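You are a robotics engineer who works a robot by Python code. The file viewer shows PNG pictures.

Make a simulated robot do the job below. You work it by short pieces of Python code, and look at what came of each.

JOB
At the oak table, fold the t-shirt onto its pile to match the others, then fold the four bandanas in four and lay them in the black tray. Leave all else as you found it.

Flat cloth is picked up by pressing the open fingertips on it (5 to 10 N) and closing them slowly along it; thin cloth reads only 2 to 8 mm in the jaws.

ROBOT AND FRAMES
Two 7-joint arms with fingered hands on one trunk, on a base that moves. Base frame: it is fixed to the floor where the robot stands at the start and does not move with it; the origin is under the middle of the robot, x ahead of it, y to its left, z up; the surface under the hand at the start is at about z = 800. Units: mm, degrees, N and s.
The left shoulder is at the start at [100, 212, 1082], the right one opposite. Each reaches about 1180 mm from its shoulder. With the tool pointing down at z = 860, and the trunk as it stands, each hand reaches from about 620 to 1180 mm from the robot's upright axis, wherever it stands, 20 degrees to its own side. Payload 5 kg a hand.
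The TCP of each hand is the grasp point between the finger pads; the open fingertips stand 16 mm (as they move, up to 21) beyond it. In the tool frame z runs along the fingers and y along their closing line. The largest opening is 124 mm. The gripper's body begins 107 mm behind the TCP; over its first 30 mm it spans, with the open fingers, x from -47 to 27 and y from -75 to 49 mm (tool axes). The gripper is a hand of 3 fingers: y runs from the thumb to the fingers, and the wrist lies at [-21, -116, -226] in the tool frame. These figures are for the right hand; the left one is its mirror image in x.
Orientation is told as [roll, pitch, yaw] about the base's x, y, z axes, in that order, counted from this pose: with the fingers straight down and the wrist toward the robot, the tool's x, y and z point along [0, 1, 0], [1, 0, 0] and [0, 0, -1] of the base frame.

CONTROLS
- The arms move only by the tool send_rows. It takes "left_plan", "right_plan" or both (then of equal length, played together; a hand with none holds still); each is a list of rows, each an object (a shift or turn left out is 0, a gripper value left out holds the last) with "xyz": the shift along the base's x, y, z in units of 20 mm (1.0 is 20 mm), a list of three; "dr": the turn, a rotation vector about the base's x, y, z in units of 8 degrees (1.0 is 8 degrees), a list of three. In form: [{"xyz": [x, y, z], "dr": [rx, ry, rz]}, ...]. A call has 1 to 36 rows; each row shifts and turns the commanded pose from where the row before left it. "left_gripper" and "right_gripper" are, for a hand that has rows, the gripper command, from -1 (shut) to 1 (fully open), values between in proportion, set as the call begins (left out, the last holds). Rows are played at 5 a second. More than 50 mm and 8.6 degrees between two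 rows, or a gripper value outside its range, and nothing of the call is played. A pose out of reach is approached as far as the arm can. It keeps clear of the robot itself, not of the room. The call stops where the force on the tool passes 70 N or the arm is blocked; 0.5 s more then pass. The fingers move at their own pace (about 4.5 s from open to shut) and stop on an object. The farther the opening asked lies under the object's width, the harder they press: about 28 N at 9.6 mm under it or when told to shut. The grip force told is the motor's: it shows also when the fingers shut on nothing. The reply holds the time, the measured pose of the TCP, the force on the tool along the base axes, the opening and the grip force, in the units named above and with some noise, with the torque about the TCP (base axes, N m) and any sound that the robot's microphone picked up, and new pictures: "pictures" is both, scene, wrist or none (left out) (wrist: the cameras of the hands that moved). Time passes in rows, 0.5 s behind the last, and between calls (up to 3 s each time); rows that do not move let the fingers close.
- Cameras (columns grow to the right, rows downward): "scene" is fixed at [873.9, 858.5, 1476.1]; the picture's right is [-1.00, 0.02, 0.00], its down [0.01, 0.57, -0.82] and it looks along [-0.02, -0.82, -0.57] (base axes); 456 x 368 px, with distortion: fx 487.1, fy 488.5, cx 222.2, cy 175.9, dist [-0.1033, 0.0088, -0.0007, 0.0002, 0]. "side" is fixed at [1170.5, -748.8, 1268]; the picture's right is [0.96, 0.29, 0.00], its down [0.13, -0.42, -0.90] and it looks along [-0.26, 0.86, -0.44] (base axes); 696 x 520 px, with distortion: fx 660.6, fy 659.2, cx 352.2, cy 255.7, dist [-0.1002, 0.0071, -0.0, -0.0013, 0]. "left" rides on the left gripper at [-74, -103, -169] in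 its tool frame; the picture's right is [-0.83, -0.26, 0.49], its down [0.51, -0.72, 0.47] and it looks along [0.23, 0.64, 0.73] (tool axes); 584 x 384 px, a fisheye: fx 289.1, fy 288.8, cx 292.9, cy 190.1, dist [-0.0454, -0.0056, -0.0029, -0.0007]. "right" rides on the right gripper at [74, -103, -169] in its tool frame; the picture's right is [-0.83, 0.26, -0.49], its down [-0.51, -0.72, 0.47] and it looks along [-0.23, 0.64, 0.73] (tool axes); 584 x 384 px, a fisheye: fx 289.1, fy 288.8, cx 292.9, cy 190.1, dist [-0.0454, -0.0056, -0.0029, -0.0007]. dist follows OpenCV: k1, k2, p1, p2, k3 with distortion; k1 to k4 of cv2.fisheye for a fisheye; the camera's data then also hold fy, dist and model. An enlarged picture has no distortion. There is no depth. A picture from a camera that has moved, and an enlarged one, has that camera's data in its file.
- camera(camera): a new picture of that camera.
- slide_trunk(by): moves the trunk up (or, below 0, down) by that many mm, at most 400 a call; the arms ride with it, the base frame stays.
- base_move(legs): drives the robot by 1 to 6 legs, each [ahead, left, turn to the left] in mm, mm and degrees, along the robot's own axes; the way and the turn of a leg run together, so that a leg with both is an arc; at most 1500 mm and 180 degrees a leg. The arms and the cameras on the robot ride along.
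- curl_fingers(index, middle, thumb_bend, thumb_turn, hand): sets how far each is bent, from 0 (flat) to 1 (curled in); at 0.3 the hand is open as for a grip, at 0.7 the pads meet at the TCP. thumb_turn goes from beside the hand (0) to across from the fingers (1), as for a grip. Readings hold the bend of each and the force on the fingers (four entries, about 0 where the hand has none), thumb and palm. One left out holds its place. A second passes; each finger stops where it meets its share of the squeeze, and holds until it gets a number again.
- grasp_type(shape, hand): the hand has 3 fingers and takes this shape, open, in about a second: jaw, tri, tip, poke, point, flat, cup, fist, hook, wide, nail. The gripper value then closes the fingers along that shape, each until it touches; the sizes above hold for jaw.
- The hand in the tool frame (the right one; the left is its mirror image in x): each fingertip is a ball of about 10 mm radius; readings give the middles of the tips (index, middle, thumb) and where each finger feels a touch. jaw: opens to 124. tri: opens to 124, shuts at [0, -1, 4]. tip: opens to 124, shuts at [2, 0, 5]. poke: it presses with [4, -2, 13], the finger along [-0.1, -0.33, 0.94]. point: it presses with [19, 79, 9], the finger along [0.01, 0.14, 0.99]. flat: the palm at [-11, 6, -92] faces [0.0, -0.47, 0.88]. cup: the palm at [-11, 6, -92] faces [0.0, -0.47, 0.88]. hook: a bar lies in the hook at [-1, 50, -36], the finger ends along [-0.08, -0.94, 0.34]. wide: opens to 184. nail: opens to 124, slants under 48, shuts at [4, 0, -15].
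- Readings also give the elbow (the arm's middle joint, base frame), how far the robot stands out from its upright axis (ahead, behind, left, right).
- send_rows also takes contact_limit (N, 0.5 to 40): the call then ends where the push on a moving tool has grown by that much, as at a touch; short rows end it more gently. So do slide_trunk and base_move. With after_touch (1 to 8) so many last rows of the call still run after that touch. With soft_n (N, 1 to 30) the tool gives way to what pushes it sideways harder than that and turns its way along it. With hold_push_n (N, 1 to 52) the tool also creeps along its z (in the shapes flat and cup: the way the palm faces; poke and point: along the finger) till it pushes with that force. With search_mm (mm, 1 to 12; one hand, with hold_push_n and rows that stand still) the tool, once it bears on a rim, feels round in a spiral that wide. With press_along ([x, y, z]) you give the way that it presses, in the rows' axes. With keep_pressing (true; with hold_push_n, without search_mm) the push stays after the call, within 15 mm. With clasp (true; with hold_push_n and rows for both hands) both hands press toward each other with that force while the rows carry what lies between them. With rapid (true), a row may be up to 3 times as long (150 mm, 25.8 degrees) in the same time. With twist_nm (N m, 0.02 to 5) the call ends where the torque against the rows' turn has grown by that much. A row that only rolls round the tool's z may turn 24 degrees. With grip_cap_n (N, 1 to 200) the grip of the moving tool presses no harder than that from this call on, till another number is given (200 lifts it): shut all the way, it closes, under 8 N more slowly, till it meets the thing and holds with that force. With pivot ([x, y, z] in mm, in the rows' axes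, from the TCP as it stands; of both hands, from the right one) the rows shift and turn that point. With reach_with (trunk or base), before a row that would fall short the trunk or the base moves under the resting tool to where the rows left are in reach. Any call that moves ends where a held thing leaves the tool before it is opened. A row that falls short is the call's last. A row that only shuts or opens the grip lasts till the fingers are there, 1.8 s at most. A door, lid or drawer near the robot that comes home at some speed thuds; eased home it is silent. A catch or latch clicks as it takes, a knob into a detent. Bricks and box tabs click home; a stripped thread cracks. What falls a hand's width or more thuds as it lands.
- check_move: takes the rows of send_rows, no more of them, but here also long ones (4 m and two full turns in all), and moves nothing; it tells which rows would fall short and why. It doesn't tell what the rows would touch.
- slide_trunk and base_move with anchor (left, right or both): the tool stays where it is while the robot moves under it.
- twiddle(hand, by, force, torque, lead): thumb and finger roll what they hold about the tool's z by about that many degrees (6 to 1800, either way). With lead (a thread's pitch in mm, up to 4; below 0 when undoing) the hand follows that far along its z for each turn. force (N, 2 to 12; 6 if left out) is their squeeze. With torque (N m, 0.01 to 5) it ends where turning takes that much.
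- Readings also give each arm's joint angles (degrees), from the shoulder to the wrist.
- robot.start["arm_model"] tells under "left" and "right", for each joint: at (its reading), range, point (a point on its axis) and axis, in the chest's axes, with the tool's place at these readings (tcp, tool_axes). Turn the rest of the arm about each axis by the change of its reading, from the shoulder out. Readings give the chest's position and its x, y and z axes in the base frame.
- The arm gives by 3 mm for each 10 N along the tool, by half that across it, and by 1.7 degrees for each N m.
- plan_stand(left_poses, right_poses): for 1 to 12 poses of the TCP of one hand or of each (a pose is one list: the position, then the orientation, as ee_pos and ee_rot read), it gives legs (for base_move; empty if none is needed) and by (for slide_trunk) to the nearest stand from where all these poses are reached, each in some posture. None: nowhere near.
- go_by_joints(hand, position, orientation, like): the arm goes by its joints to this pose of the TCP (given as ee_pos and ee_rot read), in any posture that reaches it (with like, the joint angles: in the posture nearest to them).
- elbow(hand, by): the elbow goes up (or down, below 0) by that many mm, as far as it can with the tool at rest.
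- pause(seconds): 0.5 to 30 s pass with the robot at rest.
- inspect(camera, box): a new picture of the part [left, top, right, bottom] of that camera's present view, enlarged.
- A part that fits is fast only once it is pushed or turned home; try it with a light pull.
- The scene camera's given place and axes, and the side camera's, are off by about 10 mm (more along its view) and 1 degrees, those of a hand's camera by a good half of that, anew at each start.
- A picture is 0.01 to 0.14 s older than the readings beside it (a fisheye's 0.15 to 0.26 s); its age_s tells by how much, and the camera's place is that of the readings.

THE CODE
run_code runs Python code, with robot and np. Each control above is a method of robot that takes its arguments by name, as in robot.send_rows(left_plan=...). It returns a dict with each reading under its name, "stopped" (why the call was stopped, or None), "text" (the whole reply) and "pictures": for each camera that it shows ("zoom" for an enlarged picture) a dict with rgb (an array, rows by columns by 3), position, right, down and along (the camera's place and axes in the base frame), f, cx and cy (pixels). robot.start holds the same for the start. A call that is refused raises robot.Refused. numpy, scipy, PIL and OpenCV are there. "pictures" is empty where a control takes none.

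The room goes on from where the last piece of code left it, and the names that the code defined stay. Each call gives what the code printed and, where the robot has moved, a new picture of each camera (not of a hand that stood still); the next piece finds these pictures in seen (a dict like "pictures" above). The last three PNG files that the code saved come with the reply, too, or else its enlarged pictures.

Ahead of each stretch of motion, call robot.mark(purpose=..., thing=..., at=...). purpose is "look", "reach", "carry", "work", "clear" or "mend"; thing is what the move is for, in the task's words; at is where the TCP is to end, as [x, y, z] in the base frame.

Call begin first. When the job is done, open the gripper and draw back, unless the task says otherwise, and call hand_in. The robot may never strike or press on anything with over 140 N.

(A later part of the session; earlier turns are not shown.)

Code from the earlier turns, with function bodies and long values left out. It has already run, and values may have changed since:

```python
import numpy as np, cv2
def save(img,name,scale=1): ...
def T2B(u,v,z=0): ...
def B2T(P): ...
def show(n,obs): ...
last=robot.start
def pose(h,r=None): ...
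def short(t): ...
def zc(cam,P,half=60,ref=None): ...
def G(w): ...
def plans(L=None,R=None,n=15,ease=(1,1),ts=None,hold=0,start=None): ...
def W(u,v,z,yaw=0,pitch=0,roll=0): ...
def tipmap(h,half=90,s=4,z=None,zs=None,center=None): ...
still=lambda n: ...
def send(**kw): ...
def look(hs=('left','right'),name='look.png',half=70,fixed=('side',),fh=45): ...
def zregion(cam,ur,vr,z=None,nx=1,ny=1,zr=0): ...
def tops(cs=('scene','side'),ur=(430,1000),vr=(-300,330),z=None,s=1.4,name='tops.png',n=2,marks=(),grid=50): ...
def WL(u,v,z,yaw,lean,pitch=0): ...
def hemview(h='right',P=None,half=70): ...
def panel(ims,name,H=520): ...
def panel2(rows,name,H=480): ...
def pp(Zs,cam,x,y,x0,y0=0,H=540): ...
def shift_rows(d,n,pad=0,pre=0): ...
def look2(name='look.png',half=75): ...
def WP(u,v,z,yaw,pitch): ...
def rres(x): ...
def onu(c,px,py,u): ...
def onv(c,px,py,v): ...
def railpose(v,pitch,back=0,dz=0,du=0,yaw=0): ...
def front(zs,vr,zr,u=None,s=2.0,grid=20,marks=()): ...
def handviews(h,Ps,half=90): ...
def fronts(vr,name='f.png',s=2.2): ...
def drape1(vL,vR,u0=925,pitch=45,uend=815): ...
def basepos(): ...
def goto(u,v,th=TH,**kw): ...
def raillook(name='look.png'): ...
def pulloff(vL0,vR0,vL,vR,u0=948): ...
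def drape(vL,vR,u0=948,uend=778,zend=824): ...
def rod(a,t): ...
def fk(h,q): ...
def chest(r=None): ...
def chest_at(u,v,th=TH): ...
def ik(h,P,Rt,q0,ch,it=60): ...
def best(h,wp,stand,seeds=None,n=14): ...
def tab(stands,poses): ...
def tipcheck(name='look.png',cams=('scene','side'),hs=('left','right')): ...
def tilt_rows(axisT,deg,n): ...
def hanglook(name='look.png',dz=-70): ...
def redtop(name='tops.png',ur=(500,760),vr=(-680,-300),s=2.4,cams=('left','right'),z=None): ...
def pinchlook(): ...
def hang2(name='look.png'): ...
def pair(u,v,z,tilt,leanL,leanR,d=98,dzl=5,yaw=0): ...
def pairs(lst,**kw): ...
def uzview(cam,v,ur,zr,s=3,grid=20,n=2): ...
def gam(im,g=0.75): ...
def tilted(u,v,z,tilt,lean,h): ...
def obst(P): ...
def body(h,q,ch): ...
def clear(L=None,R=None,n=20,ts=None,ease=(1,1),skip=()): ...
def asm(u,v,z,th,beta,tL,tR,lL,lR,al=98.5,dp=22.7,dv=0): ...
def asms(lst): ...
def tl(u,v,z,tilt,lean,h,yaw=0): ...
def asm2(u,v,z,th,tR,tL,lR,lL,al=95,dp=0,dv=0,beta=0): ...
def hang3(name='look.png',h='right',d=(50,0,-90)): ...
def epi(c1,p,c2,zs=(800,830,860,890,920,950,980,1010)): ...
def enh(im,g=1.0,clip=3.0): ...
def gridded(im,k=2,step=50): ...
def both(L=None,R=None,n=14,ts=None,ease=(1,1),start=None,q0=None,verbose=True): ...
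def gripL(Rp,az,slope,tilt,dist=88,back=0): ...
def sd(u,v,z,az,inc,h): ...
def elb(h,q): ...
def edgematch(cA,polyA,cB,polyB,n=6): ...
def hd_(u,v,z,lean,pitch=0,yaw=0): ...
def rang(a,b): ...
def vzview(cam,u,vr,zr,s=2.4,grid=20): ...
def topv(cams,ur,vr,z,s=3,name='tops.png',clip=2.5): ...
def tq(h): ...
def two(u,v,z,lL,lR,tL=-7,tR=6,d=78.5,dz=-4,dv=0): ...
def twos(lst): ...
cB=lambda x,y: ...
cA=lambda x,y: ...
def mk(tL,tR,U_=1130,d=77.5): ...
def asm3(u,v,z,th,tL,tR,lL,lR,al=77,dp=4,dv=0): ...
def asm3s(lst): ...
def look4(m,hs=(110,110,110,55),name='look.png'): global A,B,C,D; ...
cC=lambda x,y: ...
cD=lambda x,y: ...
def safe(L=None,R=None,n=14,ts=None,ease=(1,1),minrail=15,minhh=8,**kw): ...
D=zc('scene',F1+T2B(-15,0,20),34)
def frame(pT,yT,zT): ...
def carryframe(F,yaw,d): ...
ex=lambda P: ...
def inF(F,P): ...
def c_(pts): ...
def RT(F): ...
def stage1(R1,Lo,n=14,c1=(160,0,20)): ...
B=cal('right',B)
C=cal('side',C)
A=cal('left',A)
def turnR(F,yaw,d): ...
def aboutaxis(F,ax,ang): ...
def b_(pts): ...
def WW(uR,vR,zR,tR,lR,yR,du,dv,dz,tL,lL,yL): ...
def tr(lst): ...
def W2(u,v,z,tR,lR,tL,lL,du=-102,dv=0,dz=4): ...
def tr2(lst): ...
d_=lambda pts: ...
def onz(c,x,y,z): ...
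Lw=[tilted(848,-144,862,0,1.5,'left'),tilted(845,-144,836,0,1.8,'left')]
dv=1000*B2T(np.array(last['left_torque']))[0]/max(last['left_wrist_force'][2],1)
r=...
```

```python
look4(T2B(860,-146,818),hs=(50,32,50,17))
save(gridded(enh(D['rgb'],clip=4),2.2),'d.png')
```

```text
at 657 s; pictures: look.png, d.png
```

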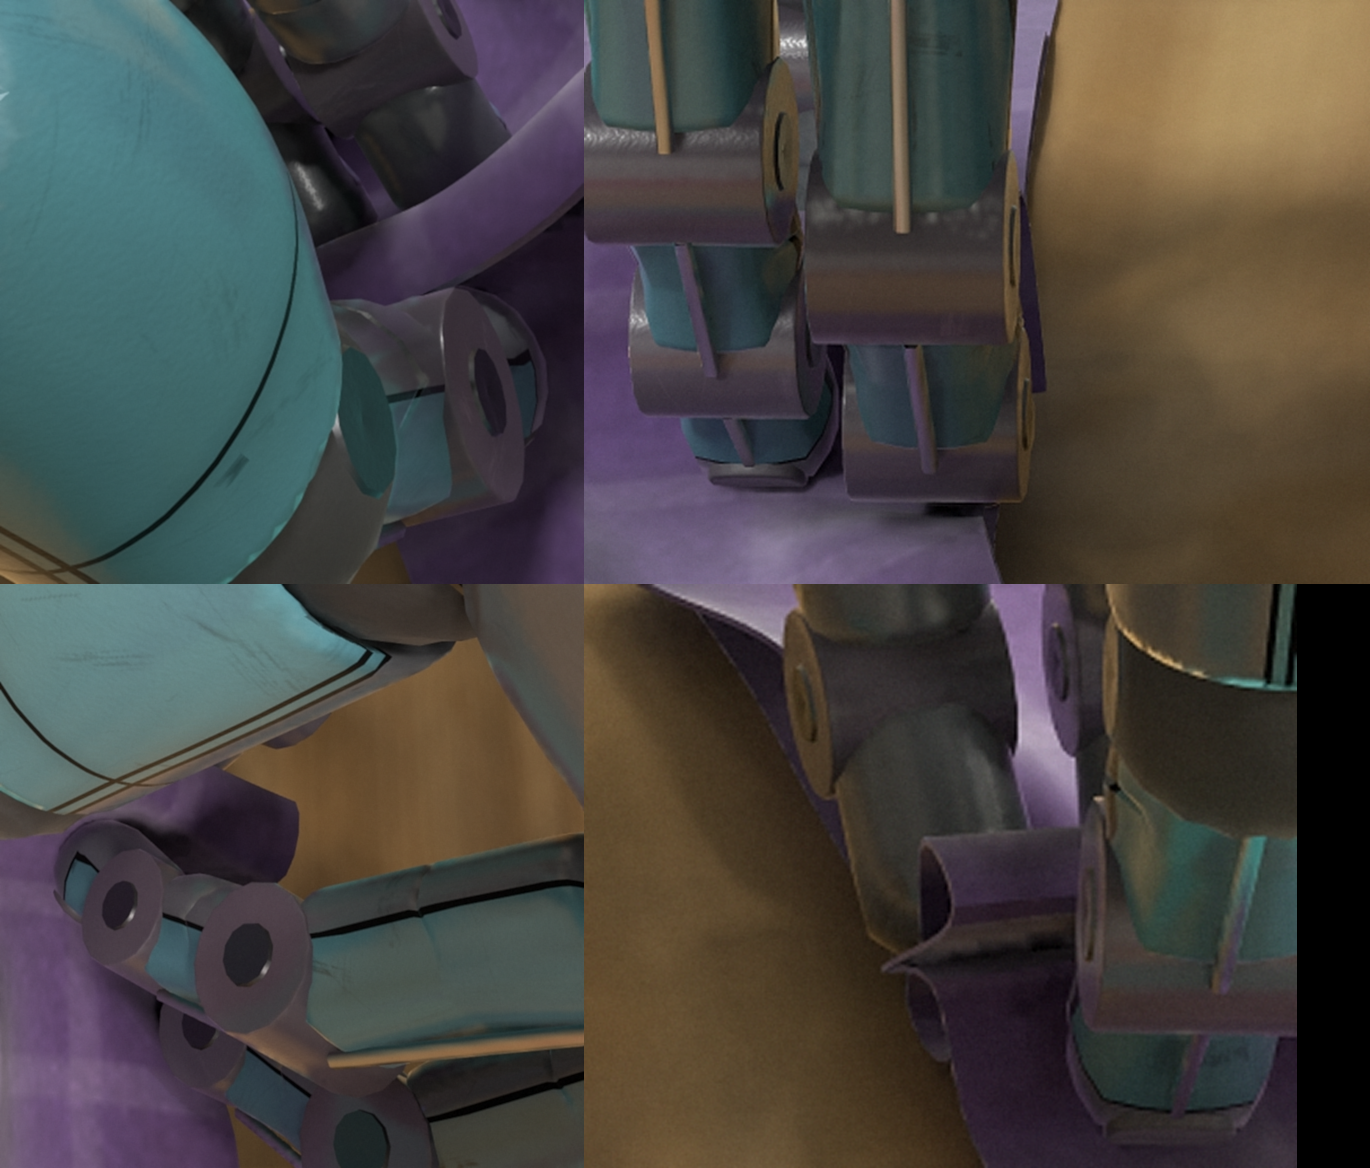

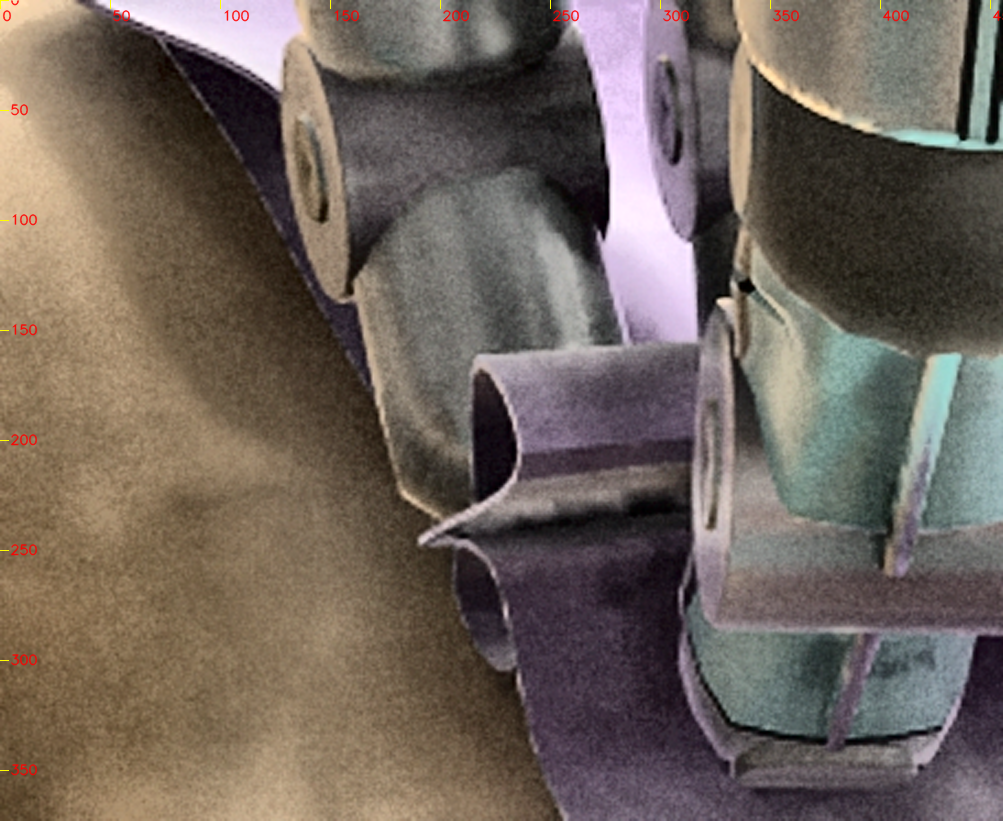

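```python
r=send(left_plan=still(6),left_gripper=-1,hold_push_n=5); tq('left')
pL=B2T(pose('left')[0]); pR=B2T(pose('right')[0])
Lw=[tilted(pL[0],pL[1],pL[2]+48,0,0,'left')]; Rw=[tilted(pR[0],pR[1],pL[2]+42,2,0,'right')]
robot.mark(purpose='work',thing='purple bandana: second fold, by lifting its middle',at=Lw[0][0].tolist())
r=safe(Lw,Rw,n=7,minhh=0,hold=1)
look4(T2B(830,-147,835),hs=(130,90,130,45))
```

```text
t=659.2 stopped=None base=[227.8, -290.5, 13.4] chest=[304.7, -272.4, 1097.9]
 left: T=[844.1, -144.2, 820.6] rpyT=[0.0, -0.1, -90.0] F=[-0.9, -1.3, 6.2] w=7.8 grip=28.2 ff=[0.1, 0.0, 0.0, 0.0, 0.0, 0.0] elbowT=[534.0, 266.0, 1056.0] q=[119.7, 57.7, -86.6, 104.2, 114.1, -63.3, -50.9]
    tips=[[-9.0, 11.0, 3.3], [16.1, 10.4, 4.2], [-1.8, -9.0, 0.7]] tipsT=[[835.1, -155.2, 817.3], [860.2, -154.6, 816.4], [842.3, -135.2, 819.9]]
 right: T=[756.4, -147.0, 818.1] rpyT=[-2.2, -0.1, 90.0] F=[-0.4, 0.0, 0.4] w=0.0 grip=27.9 ff=[0.0, 0.1, 0.1, 0.0, 0.0, 0.0] elbowT=[709.0, -697.0, 1108.0] q=[129.6, 23.1, -99.1, 109.7, 90.7, -44.5, -4.1]
    tips=[[8.7, 4.3, 5.3], [-16.7, 0.7, 3.7], [0.6, -13.1, 4.2]] tipsT=[[747.9, -142.7, 812.5], [773.2, -146.3, 815.0], [755.9, -160.1, 813.9]]
left F [-0.9 -1.3  6.2] torque T [ 0.08 -0.06  0.01] centre of push dv,du [12.7  9.5]
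>> ["left joints allow a turn about the tool's z of: [140.0, -80.0]", "right joints allow a turn about the tool's z of: [140.0, -80.0]"]
t=661.1 stopped=None base=[227.8, -290.5, 13.4] chest=[305.1, -272.2, 1099.4]
 left: T=[844.3, -143.5, 866.1] rpyT=[-0.1, 0.0, -90.0] F=[-0.4, -0.1, -0.4] w=1.2 grip=27.5 ff=[0.0, 0.0, 0.1, 0.0, 0.0, 0.1] elbowT=[535.0, 265.0, 1073.0] q=[122.5, 57.8, -84.9, 104.3, 115.8, -66.6, -49.0]
    tips=[[-9.4, 10.3, 5.3], [14.8, 4.8, 1.6], [-2.4, -7.3, 2.1]] tipsT=[[834.9, -153.8, 860.8], [859.1, -148.3, 864.5], [841.9, -136.2, 864.0]]
 right: T=[756.1, -147.3, 862.1] rpyT=[-1.7, -0.2, 90.5] F=[-0.5, -0.3, 0.2] w=0.0 grip=28.4 ff=[0.0, 0.0, 0.1, 0.1, 0.0, 0.1] elbowT=[707.0, -700.0, 1129.0] q=[131.8, 23.4, -96.4, 109.7, 95.3, -47.2, -5.6]
    tips=[[8.7, 4.3, 5.3], [-16.7, 0.7, 3.7], [0.6, -13.1, 4.2]] tipsT=[[747.5, -143.1, 856.6], [772.9, -146.5, 858.9], [755.7, -160.4, 857.8]]
at 661 s; pictures: scene, right, left, side, look.png
```

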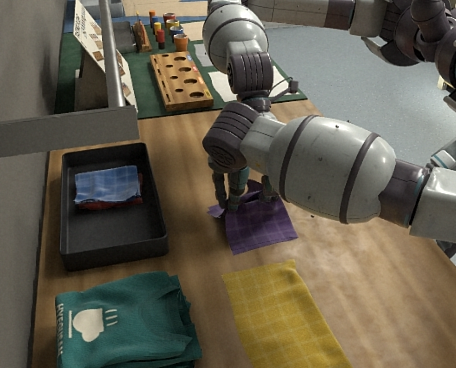

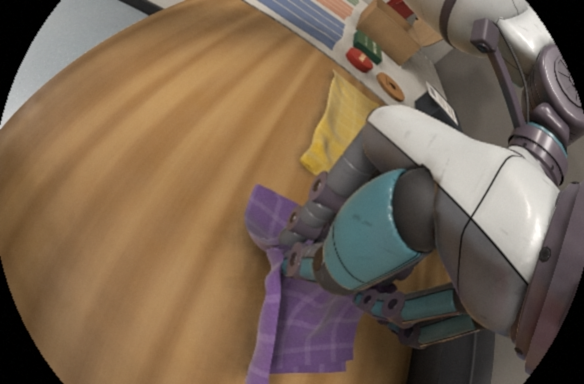

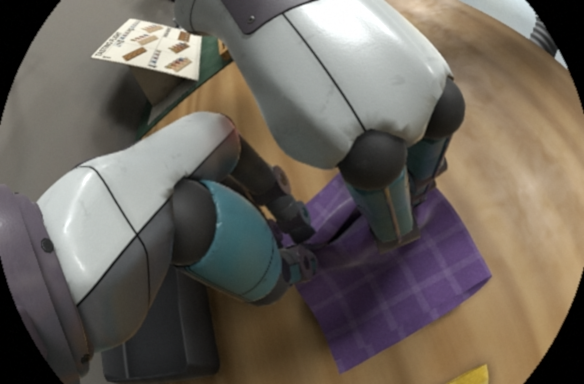

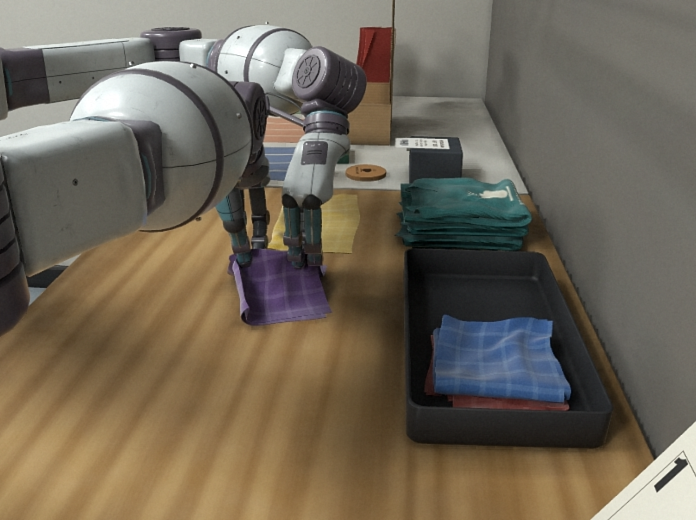

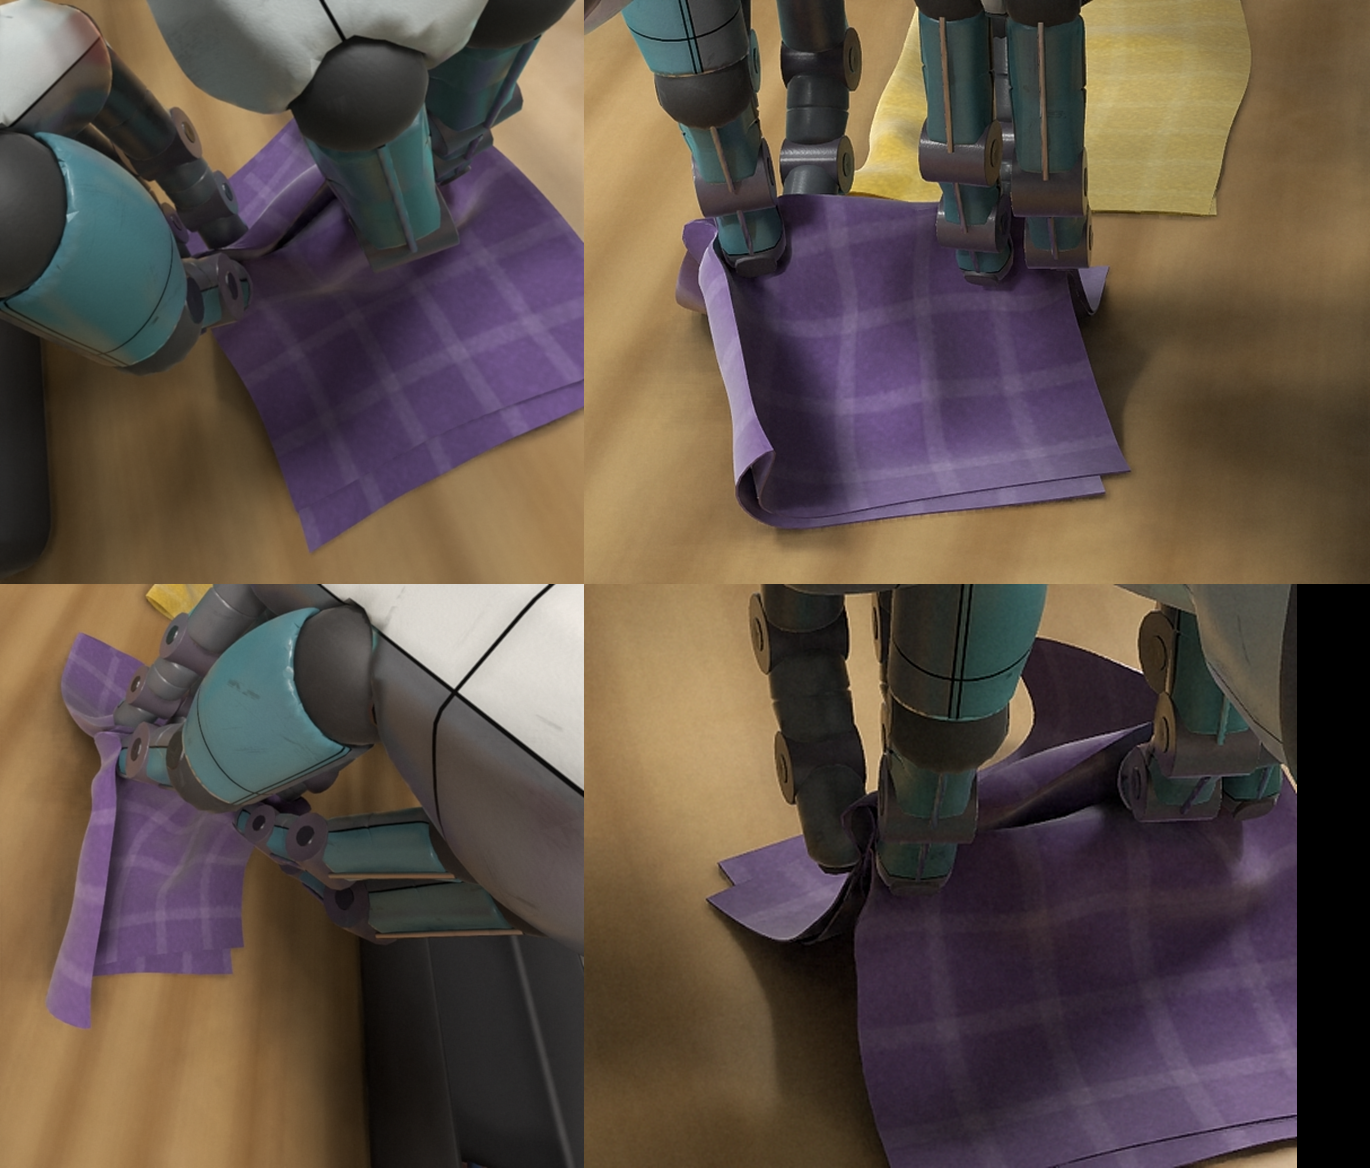

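```python
def LR(u,v,z,tL,lL,tR,lR,du=-88,dv=-3,dz=1): return tilted(u,v,z+5,tL,lL,'left'),tilted(u+du,v+dv,z+dz,tR,lR,'right')
def trL(lst): o=[LR(*a) for a in lst]; return [x[0] for x in o],[x[1] for x in o]
Lw,Rw=trL([(850,-144,925,0,0,2,0),(925,-150,985,2,0,4,0)])
both(Lw,Rw,n=12)
robot.mark(purpose='carry',thing='purple bandana to the black tray',at=T2B(1135,-190,835).tolist())
r=safe(Lw,Rw,n=12,minhh=0,hold=2)
look4(T2B(880,-150,930),hs=(130,90,130,55))
```

```text
hand-hand (9, 'palm', 'palm', 11) margin {'left': 39, 'right': 33} err {'left': np.float64(0.1), 'right': np.float64(0.0)} {}
>> ["left joints allow a turn about the tool's z of: [120.0, -80.0]", "right joints allow a turn about the tool's z of: [130.0, -80.0]"]
t=664.3 stopped=None base=[227.7, -290.5, 13.4] chest=[305.8, -272.1, 1096.6]
 left: T=[925.1, -150.3, 989.9] rpyT=[1.8, -0.1, -90.0] F=[-0.6, -0.3, -0.3] w=1.2 grip=27.9 ff=[0.0, 0.0, 0.0, 0.0, 0.0, 0.0] elbowT=[590.0, 218.0, 1116.0] q=[130.6, 49.0, -80.5, 89.4, 119.7, -77.1, -50.1]
    tips=[[-11.4, 10.4, 4.5], [15.1, 3.8, 1.7], [-2.8, -7.5, 1.5]] tipsT=[[913.8, -160.7, 985.1], [940.2, -154.1, 988.7], [922.3, -142.8, 988.3]]
 right: T=[837.3, -152.5, 985.9] rpyT=[-4.0, 0.3, 89.8] F=[-0.4, -0.1, 0.0] w=0.0 grip=28.2 ff=[0.0, 0.0, 0.0, 0.0, 0.0, 0.1] elbowT=[705.0, -687.0, 1175.0] q=[137.5, 21.7, -88.8, 97.2, 106.9, -57.6, -16.3]
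    tips=[[8.7, 4.3, 5.3], [-16.7, 0.7, 3.7], [0.6, -13.1, 4.2]] tipsT=[[829.0, -148.2, 980.0], [854.2, -151.8, 983.4], [836.9, -165.6, 981.7]]
at 665 s; pictures: scene, right, left, side, look.png
```

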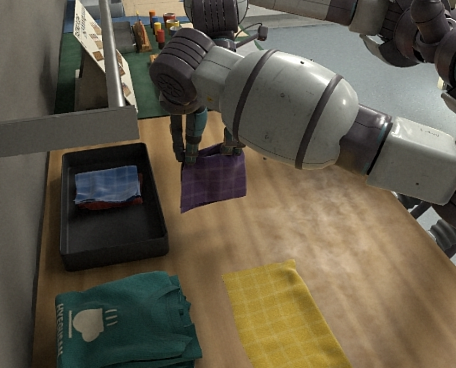

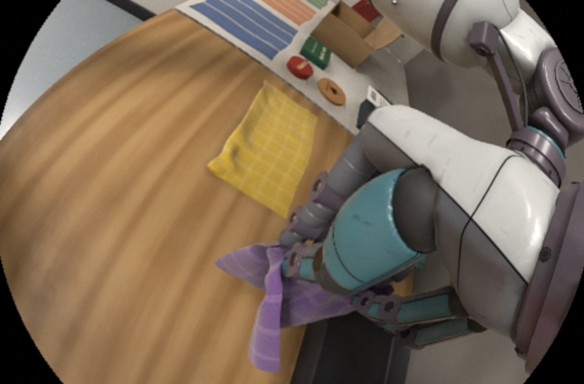

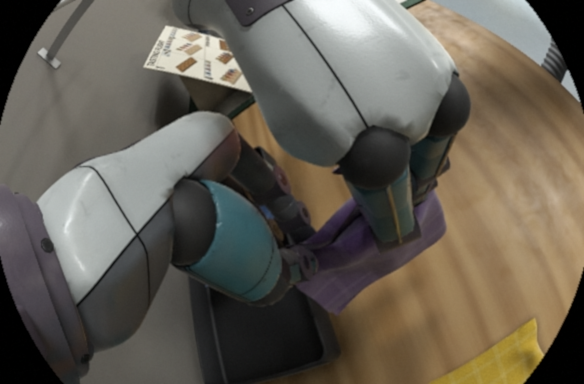

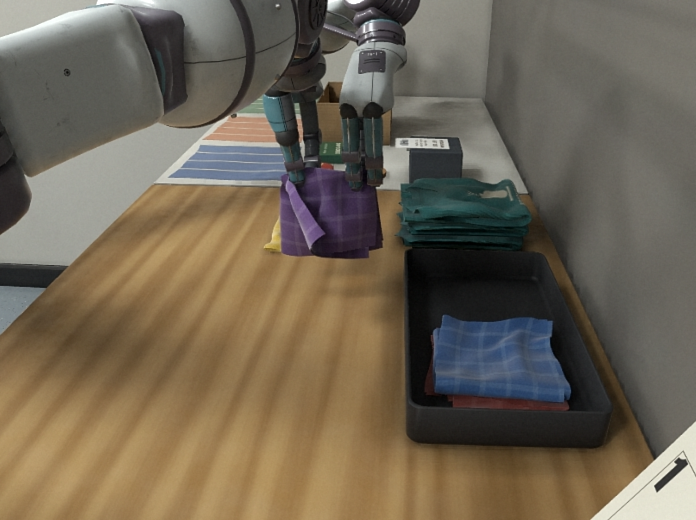

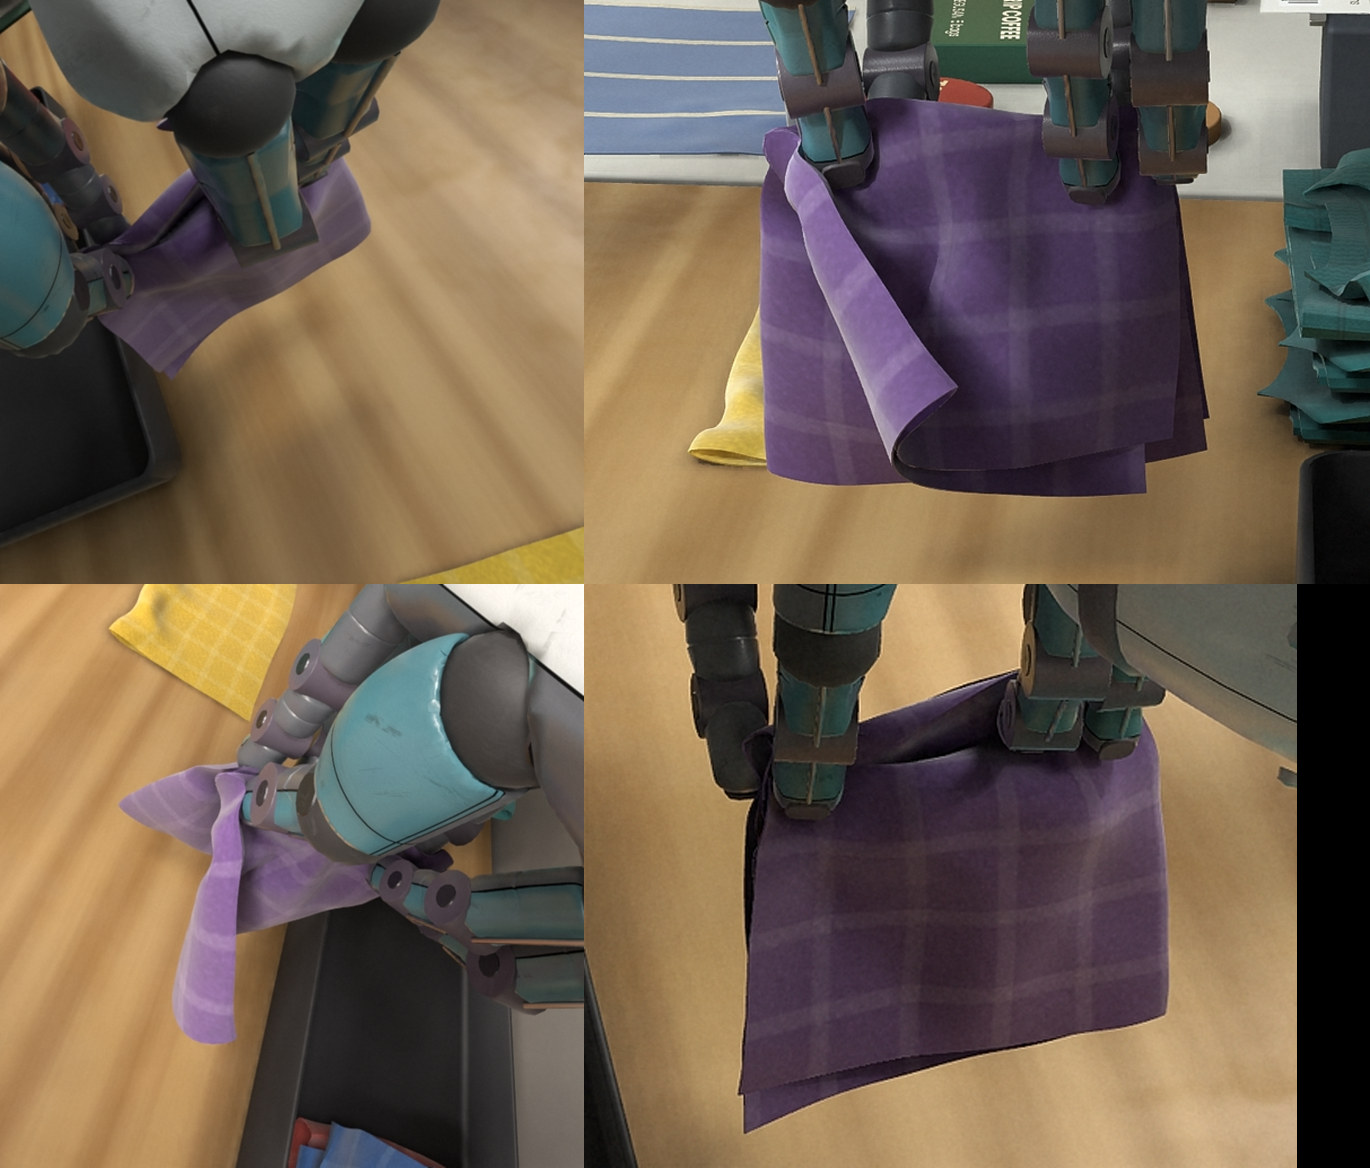

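```python
show('left wing near corner',[cC(768,470),cD(1165,1015),cB(120,804)])
show('left wing far corner inner',[cC(1207,448),cD(744,1132)]); show('left wing far corner outer',[cC(1209,418),cD(740,1093)])
show('scroll tip',[cC(957,389),cB(235,1042)])
PC=[(1030,-215,978,6,6,9,-6),(1128,-285,968,10,4,13,-2)]
PD=[(1132,-268,944,10,10,13,10),(1134,-232,924,9,18,12,18),(1134,-198,896,8,22,11,22),(1134,-166,868,8,18,11,18),(1134,-142,848,8,10,11,10)]
en=None;qs=None
for P,n in ((PC,12),(PD,18)):
    Lw,Rw=trL(P); qs,en=both(Lw,Rw,n=n,start=en,q0=qs); print({h:(np.round(q).tolist(),elb(h,q)) for h,q in qs.items()})
Lw,Rw=trL(PC+PD)
print(short(robot.check_move(**plans(Lw,Rw,30))['text']))
```

```text
left wing near corner [ 808.8 -151.2  865.9] [1.2 0.7 1.2]
left wing far corner inner [ 952.2 -122.6  867.6] [0.5 0.5]
left wing far corner outer [ 952.3 -126.   880.2] [0.8 0.8]
scroll tip [ 880.9 -241.   936.9] [2.1 2.1]
hand-hand (9, 'palm', 'palm', 0) margin {'left': 38, 'right': 33} err {'left': np.float64(0.0), 'right': np.float64(0.0)} {'l:rail': (41, 'fore', 9), 'r:rail': (53, 'wrist', 11)}
{'left': ([129.0, 21.0, -80.0, 49.0, 117.0, -74.0, -68.0], ([710.0, 18.0, 1115.0], [1111.0, -154.0, 1190.0])), 'right': ([131.0, 26.0, -85.0, 75.0, 110.0, -62.0, -49.0], ([700.0, -720.0, 1124.0], [1011.0, -411.0, 1190.0]))}
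hand-hand (11, 'palm', 'palm', 17) margin {'left': 35, 'right': 28} err {'left': np.float64(0.0), 'right': np.float64(0.0)} {'l:rail': (47, 'fore', 0), 'l:table': (54, 'thumb', 17), 'l:tray': (16, 'thumb', 17), 'r:rail': (53, 'wrist', 0), 'r:table': (42, 'fing', 17), 'r:tray': (12, 'fing', 17)}
{'left': ([119.0, 28.0, -75.0, 42.0, 123.0, -77.0, -85.0], ([689.0, 73.0, 1041.0], [1127.0, 11.0, 1056.0])), 'right': ([128.0, 6.0, -93.0, 60.0, 102.0, -61.0, -41.0], ([734.0, -557.0, 1101.0], [1021.0, -220.0, 1091.0]))}
every row is in reach
at 665 s; pictures: scene, side
```

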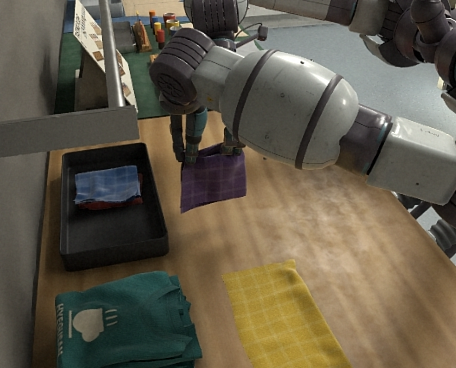

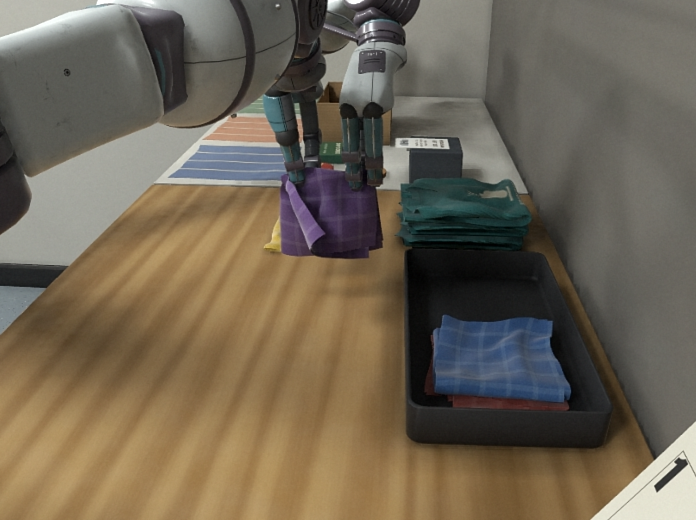

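```python
PC=[(1030,-205,986,6,4,9,-8,-88,4,1),(1126,-262,978,10,2,13,-10,-88,12,1),(1132,-268,958,10,0,13,-10,-87,14,1)]
Lw,Rw=trL(PC); both(Lw,Rw,n=14)
r=safe(Lw,Rw,n=14,minhh=0,hold=2)
look4(T2B(1090,-265,885),hs=(130,90,130,55))
```

```text
hand-hand (10, 'palm', 'palm', 13) margin {'left': 38, 'right': 33} err {'left': np.float64(0.0), 'right': np.float64(0.0)} {'l:rail': (26, 'fore', 9), 'r:rail': (59, 'wrist', 10)}
>> ["left joints allow a turn about the tool's z of: [20.0, -90.0]", "right joints allow a turn about the tool's z of: [120.0, -100.0]"]
t=668.1 stopped=None base=[227.7, -290.4, 13.4] chest=[305.7, -272.1, 1097.5]
 left: T=[1131.9, -267.6, 963.5] rpyT=[10.1, 0.2, -89.7] F=[-0.7, 0.0, 0.3] w=0.9 grip=27.5 ff=[0.0, 0.0, 0.0, 0.0, 0.0, 0.0] elbowT=[710.0, 18.0, 1117.0] q=[129.4, 20.8, -80.9, 48.9, 114.3, -74.6, -67.0]
    tips=[[-11.4, 10.4, 4.5], [15.1, 3.8, 1.7], [-2.8, -7.5, 1.5]] tipsT=[[1121.6, -278.0, 957.0], [1147.1, -271.3, 964.5], [1129.4, -260.1, 961.6]]
 right: T=[1044.6, -254.4, 959.0] rpyT=[-13.1, -9.8, 92.3] F=[-0.4, -0.1, -0.1] w=0.0 grip=27.9 ff=[0.0, 0.0, 0.0, 0.0, 0.0, 0.0] elbowT=[705.0, -710.0, 1090.0] q=[126.0, 24.7, -80.1, 73.2, 113.0, -57.8, -52.8]
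    tips=[[8.7, 4.3, 5.3], [-16.7, 0.7, 3.7], [0.6, -13.1, 4.2]] tipsT=[[1037.1, -249.3, 952.7], [1061.6, -253.1, 959.3], [1045.4, -266.6, 952.6]]
at 668 s; pictures: scene, right, left, side, look.png
```

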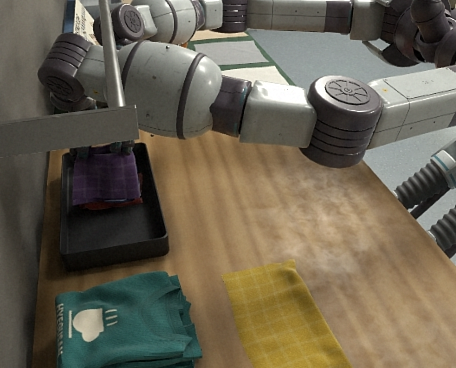

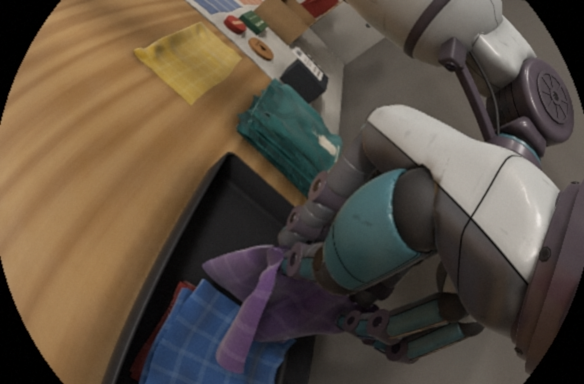

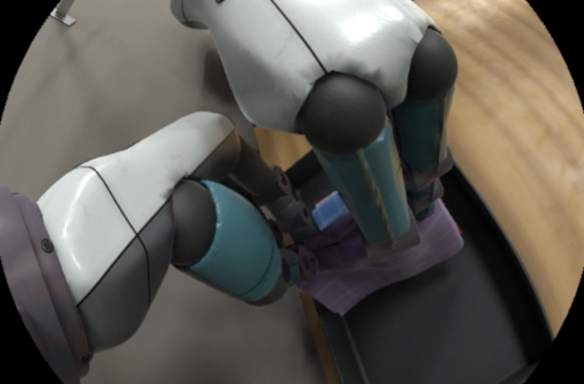

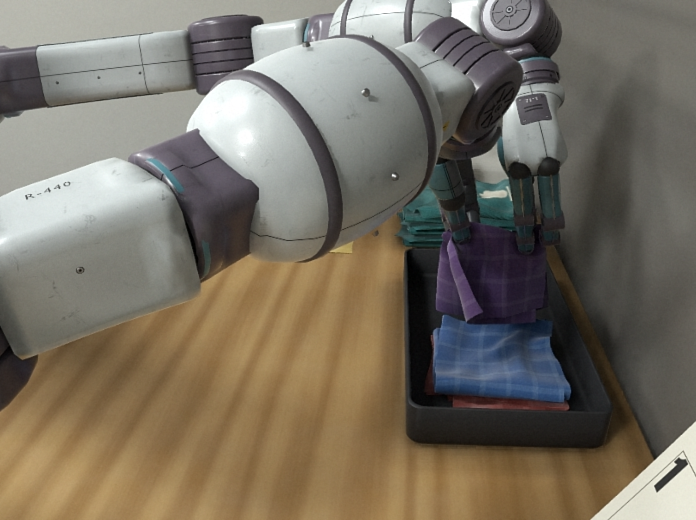

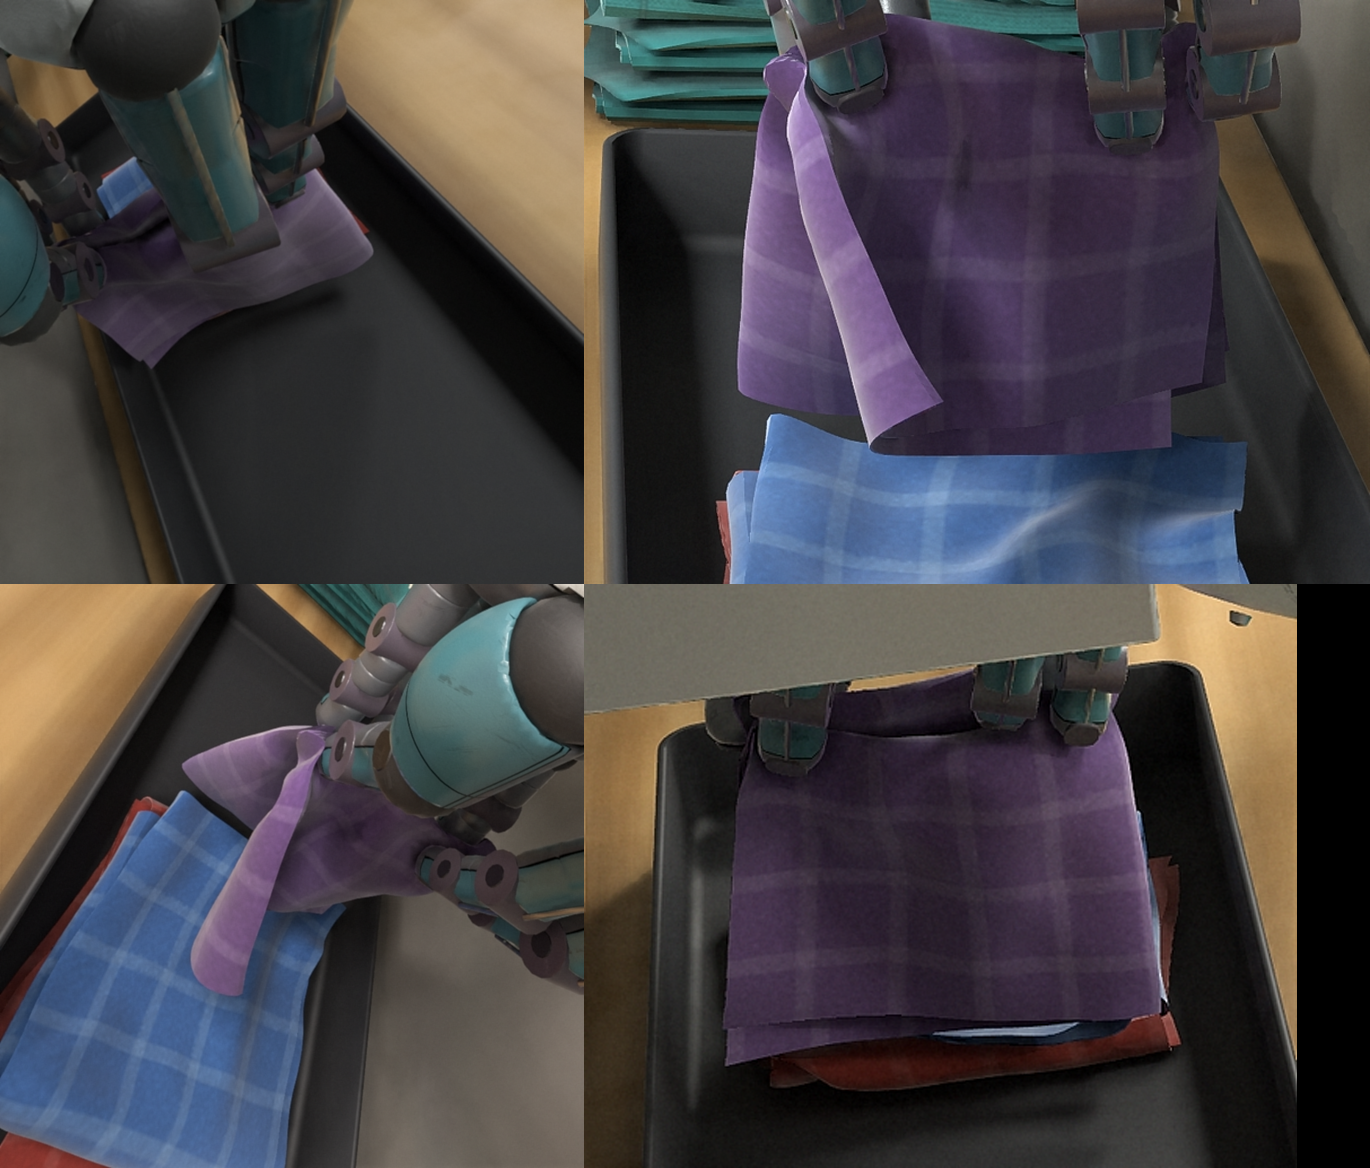

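```python
show('left wing near corner',[cC(739,392),cD(1160,1012),cB(182,768),cA(373,252)])
show('left wing far corner inner',[cC(1225,381),cD(727,1065),cA(153,367)]); show('left wing far corner outer',[cC(1228,350),cD(724,1028),cA(140,362)])
show('scroll tip',[cC(942,402),cB(238,994)]); show('right wing far inner',[cC(1171,446),cB(322,912)])
show('blue near top corner',[cC(772,414),cB(183,791)]); show('blue far corner',[cC(1246,442),cB(345,907)])
```

```text
left wing near corner [1026.  -241.3  834.1] [1.7 0.6 2.6 1.7]
left wing far corner inner [1170.5 -235.1  843.4] [1.4 1.6 0.8]
left wing far corner outer [1169.8 -237.9  856.4] [1.3 2.2 1.8]
scroll tip [1069.6 -343.1  892.4] [2.7 2.7]
right wing far inner [1147.  -276.6  842.3] [2.4 2.4]
blue near top corner [1033.3 -254.7  835.1] [2.8 2.8]
blue far corner [1171.5 -263.2  836.3] [2.8 2.8]
at 668 s; pictures: none, as the robot has not moved
```

```python
PD=[(1127,-275,945,10,0,13,-10,-87,12,5),(1127,-236,937,9,4,12,-10,-87,8,4),(1128,-200,912,9,6,12,-10,-87,4,3),(1128,-168,877,8,4,11,-10,-87,2,2)]
Lw,Rw=trL(PD); both(Lw,Rw,n=16)
robot.mark(purpose='carry',thing='purple bandana: lay it in the tray',at=T2B(1128,-138,845).tolist())
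r=safe(Lw,Rw,n=18,minhh=0,hold=1)
look4(T2B(1090,-205,845),hs=(130,90,130,55))
```

```text
hand-hand (10, 'palm', 'palm', 3) margin {'left': 39, 'right': 39} err {'left': np.float64(0.1), 'right': np.float64(0.1)} {'l:rail': (45, 'fore', 0), 'l:tray': (55, 'fing', 15), 'r:tray': (45, 'fing', 15)}
>> ["left joints allow a turn about the tool's z of: [30.0, -100.0]", "right joints allow a turn about the tool's z of: [30.0, -70.0]"]
t=672.5 stopped=None base=[227.8, -290.5, 13.4] chest=[305.7, -272.2, 1096.8]
 left: T=[1127.9, -168.1, 881.6] rpyT=[7.9, -4.0, -90.7] F=[-0.1, -0.3, 0.0] w=0.9 grip=27.5 ff=[0.0, 0.1, 0.0, 0.0, 0.0, 0.0] elbowT=[691.0, 71.0, 1066.0] q=[122.9, 27.6, -78.9, 47.3, 118.8, -76.1, -77.5]
    tips=[[-11.4, 10.4, 4.5], [15.1, 3.8, 1.7], [-2.8, -7.5, 1.5]] tipsT=[[1117.1, -178.7, 876.3], [1143.1, -172.0, 882.3], [1125.5, -160.7, 879.2]]
 right: T=[1041.8, -165.9, 879.2] rpyT=[-11.5, -10.2, 92.0] F=[-0.5, -0.2, 0.1] w=0.0 grip=27.1 ff=[0.0, 0.0, 0.0, 0.0, 0.0, 0.0] elbowT=[723.0, -646.0, 1058.0] q=[122.4, 16.7, -83.8, 68.6, 111.2, -51.6, -51.7]
    tips=[[8.7, 4.3, 5.3], [-16.7, 0.7, 3.7], [0.6, -13.1, 4.2]] tipsT=[[1034.1, -160.7, 873.1], [1058.8, -164.5, 879.0], [1042.4, -178.0, 872.7]]
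at 673 s; pictures: scene, right, left, side, look.png
```

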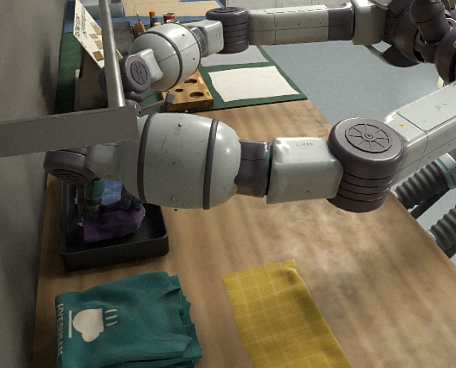

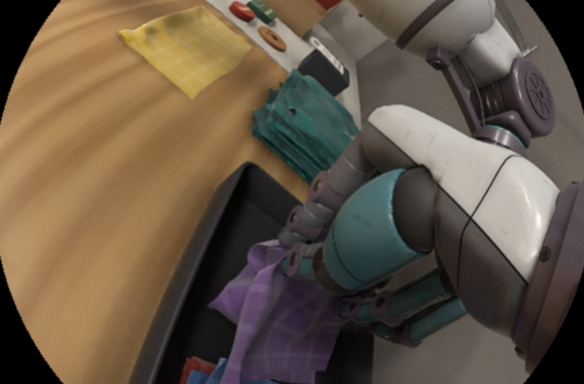

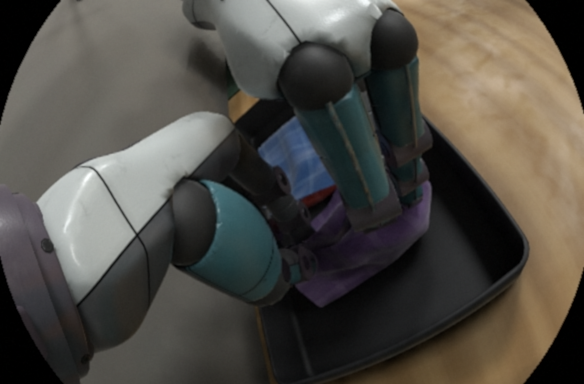

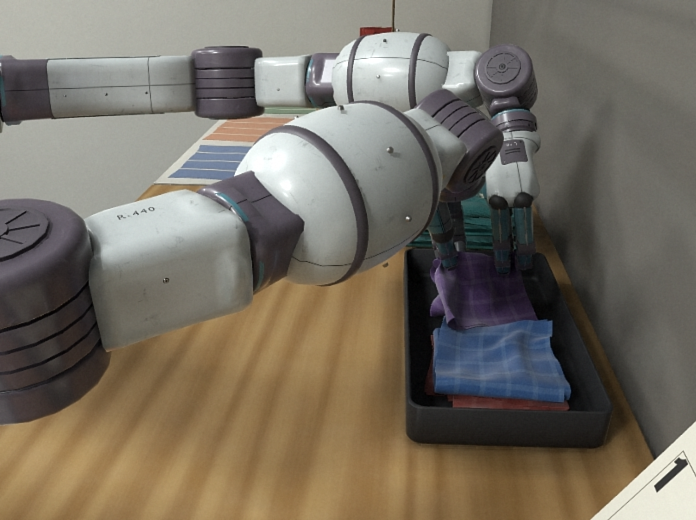

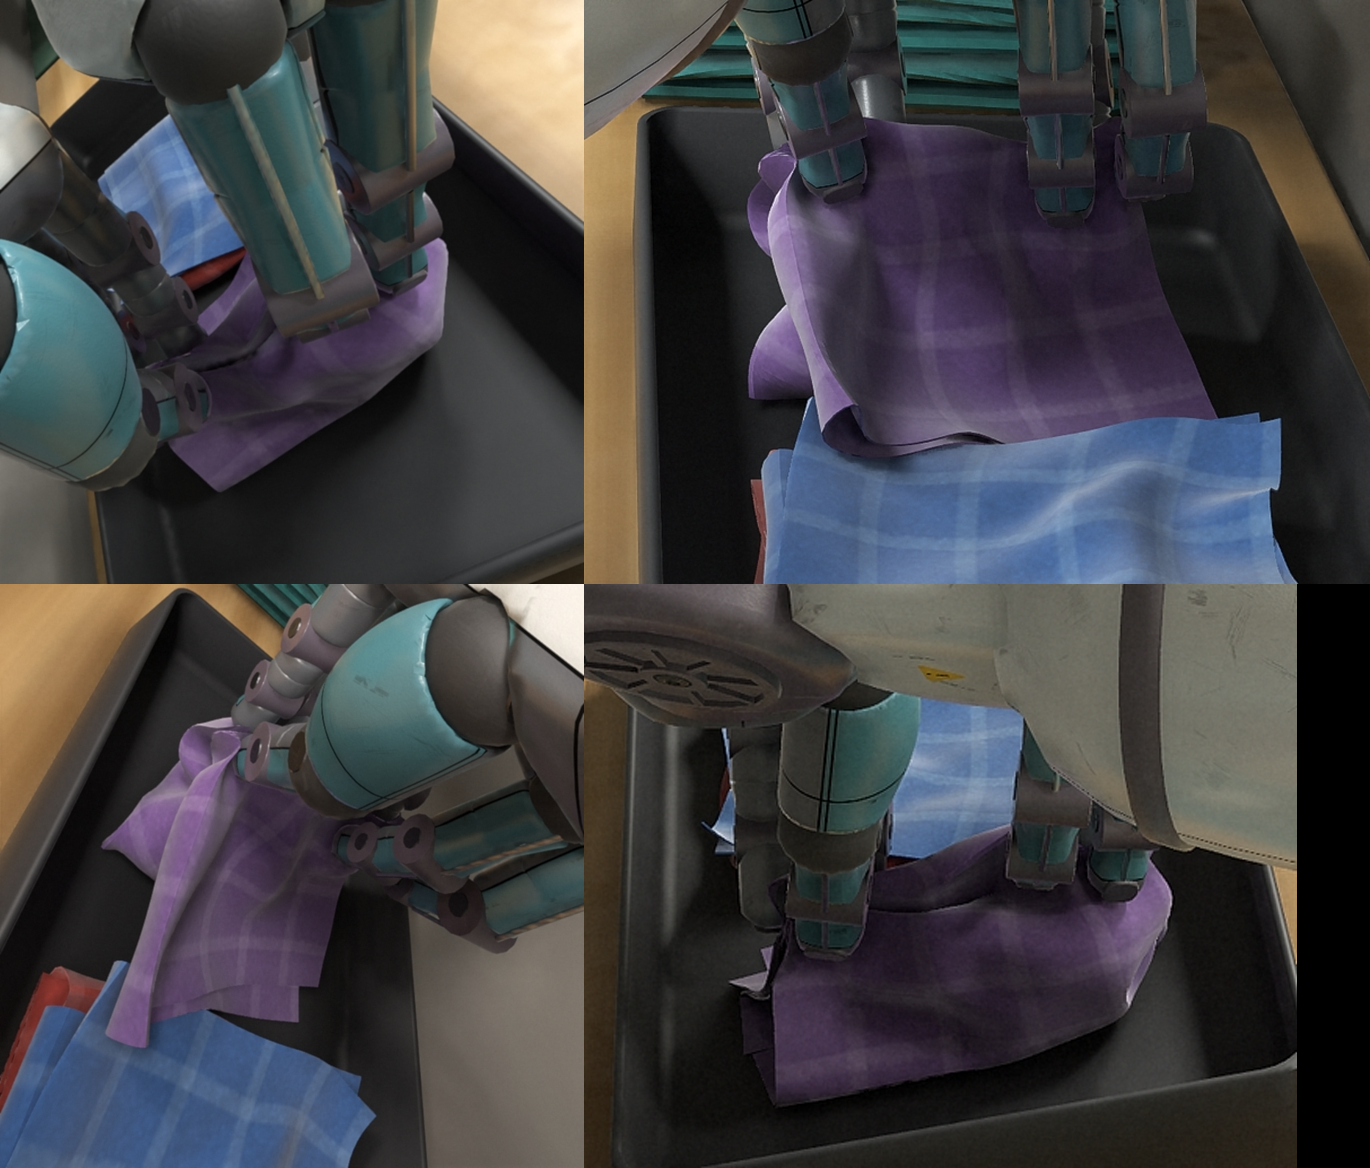

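```python
show('left wing near corner',[cC(750,398),cB(103,847)])
show('bulge far',[cA(220,491),cD(778,1105)]); show('bulge near',[cA(440,340),cD(1128,1005)])
for z in (807,812): print(z,onz(*cD(743,1053),z),onz(*cD(746,1020),z),onz(*cD(729,984),z))
show('right wing far outer',[cB(319,987),cC(1215,418)]); show('scroll tip',[cC(857,404),cB(147,1047)])
for z in (807,815,825): print(z,onz(*cB(298,1021),z),onz(*cB(319,987),z))
look4(T2B(1140,-170,825),hs=(70,60,80,28))
```

```text
left wing near corner [1020.3 -213.5  808.5] [1.7 1.7]
bulge far [1151.5 -142.9  816.1] [2.2 2.2]
bulge near [1039.6 -151.3  825. ] [2. 2.]
807 [1162.1 -179.6  807. ] [1161.1 -196.2  807. ] [1166.7 -216.6  807. ]
812 [1161.2 -173.6  812. ] [1160.3 -190.1  812. ] [1165.8 -210.3  812. ]
right wing far outer [1163.  -221.5  810.9] [3.2 3.2]
scroll tip [1047.  -274.2  843.3] [2.2 2.2]
807 [1149. -240.  807.] [1162.8 -221.9  807. ]
815 [1140.6 -242.4  815. ] [1153.9 -225.1  815. ]
825 [1130.2 -245.4  825. ] [1142.7 -229.   825. ]
at 673 s; pictures: look.png
```

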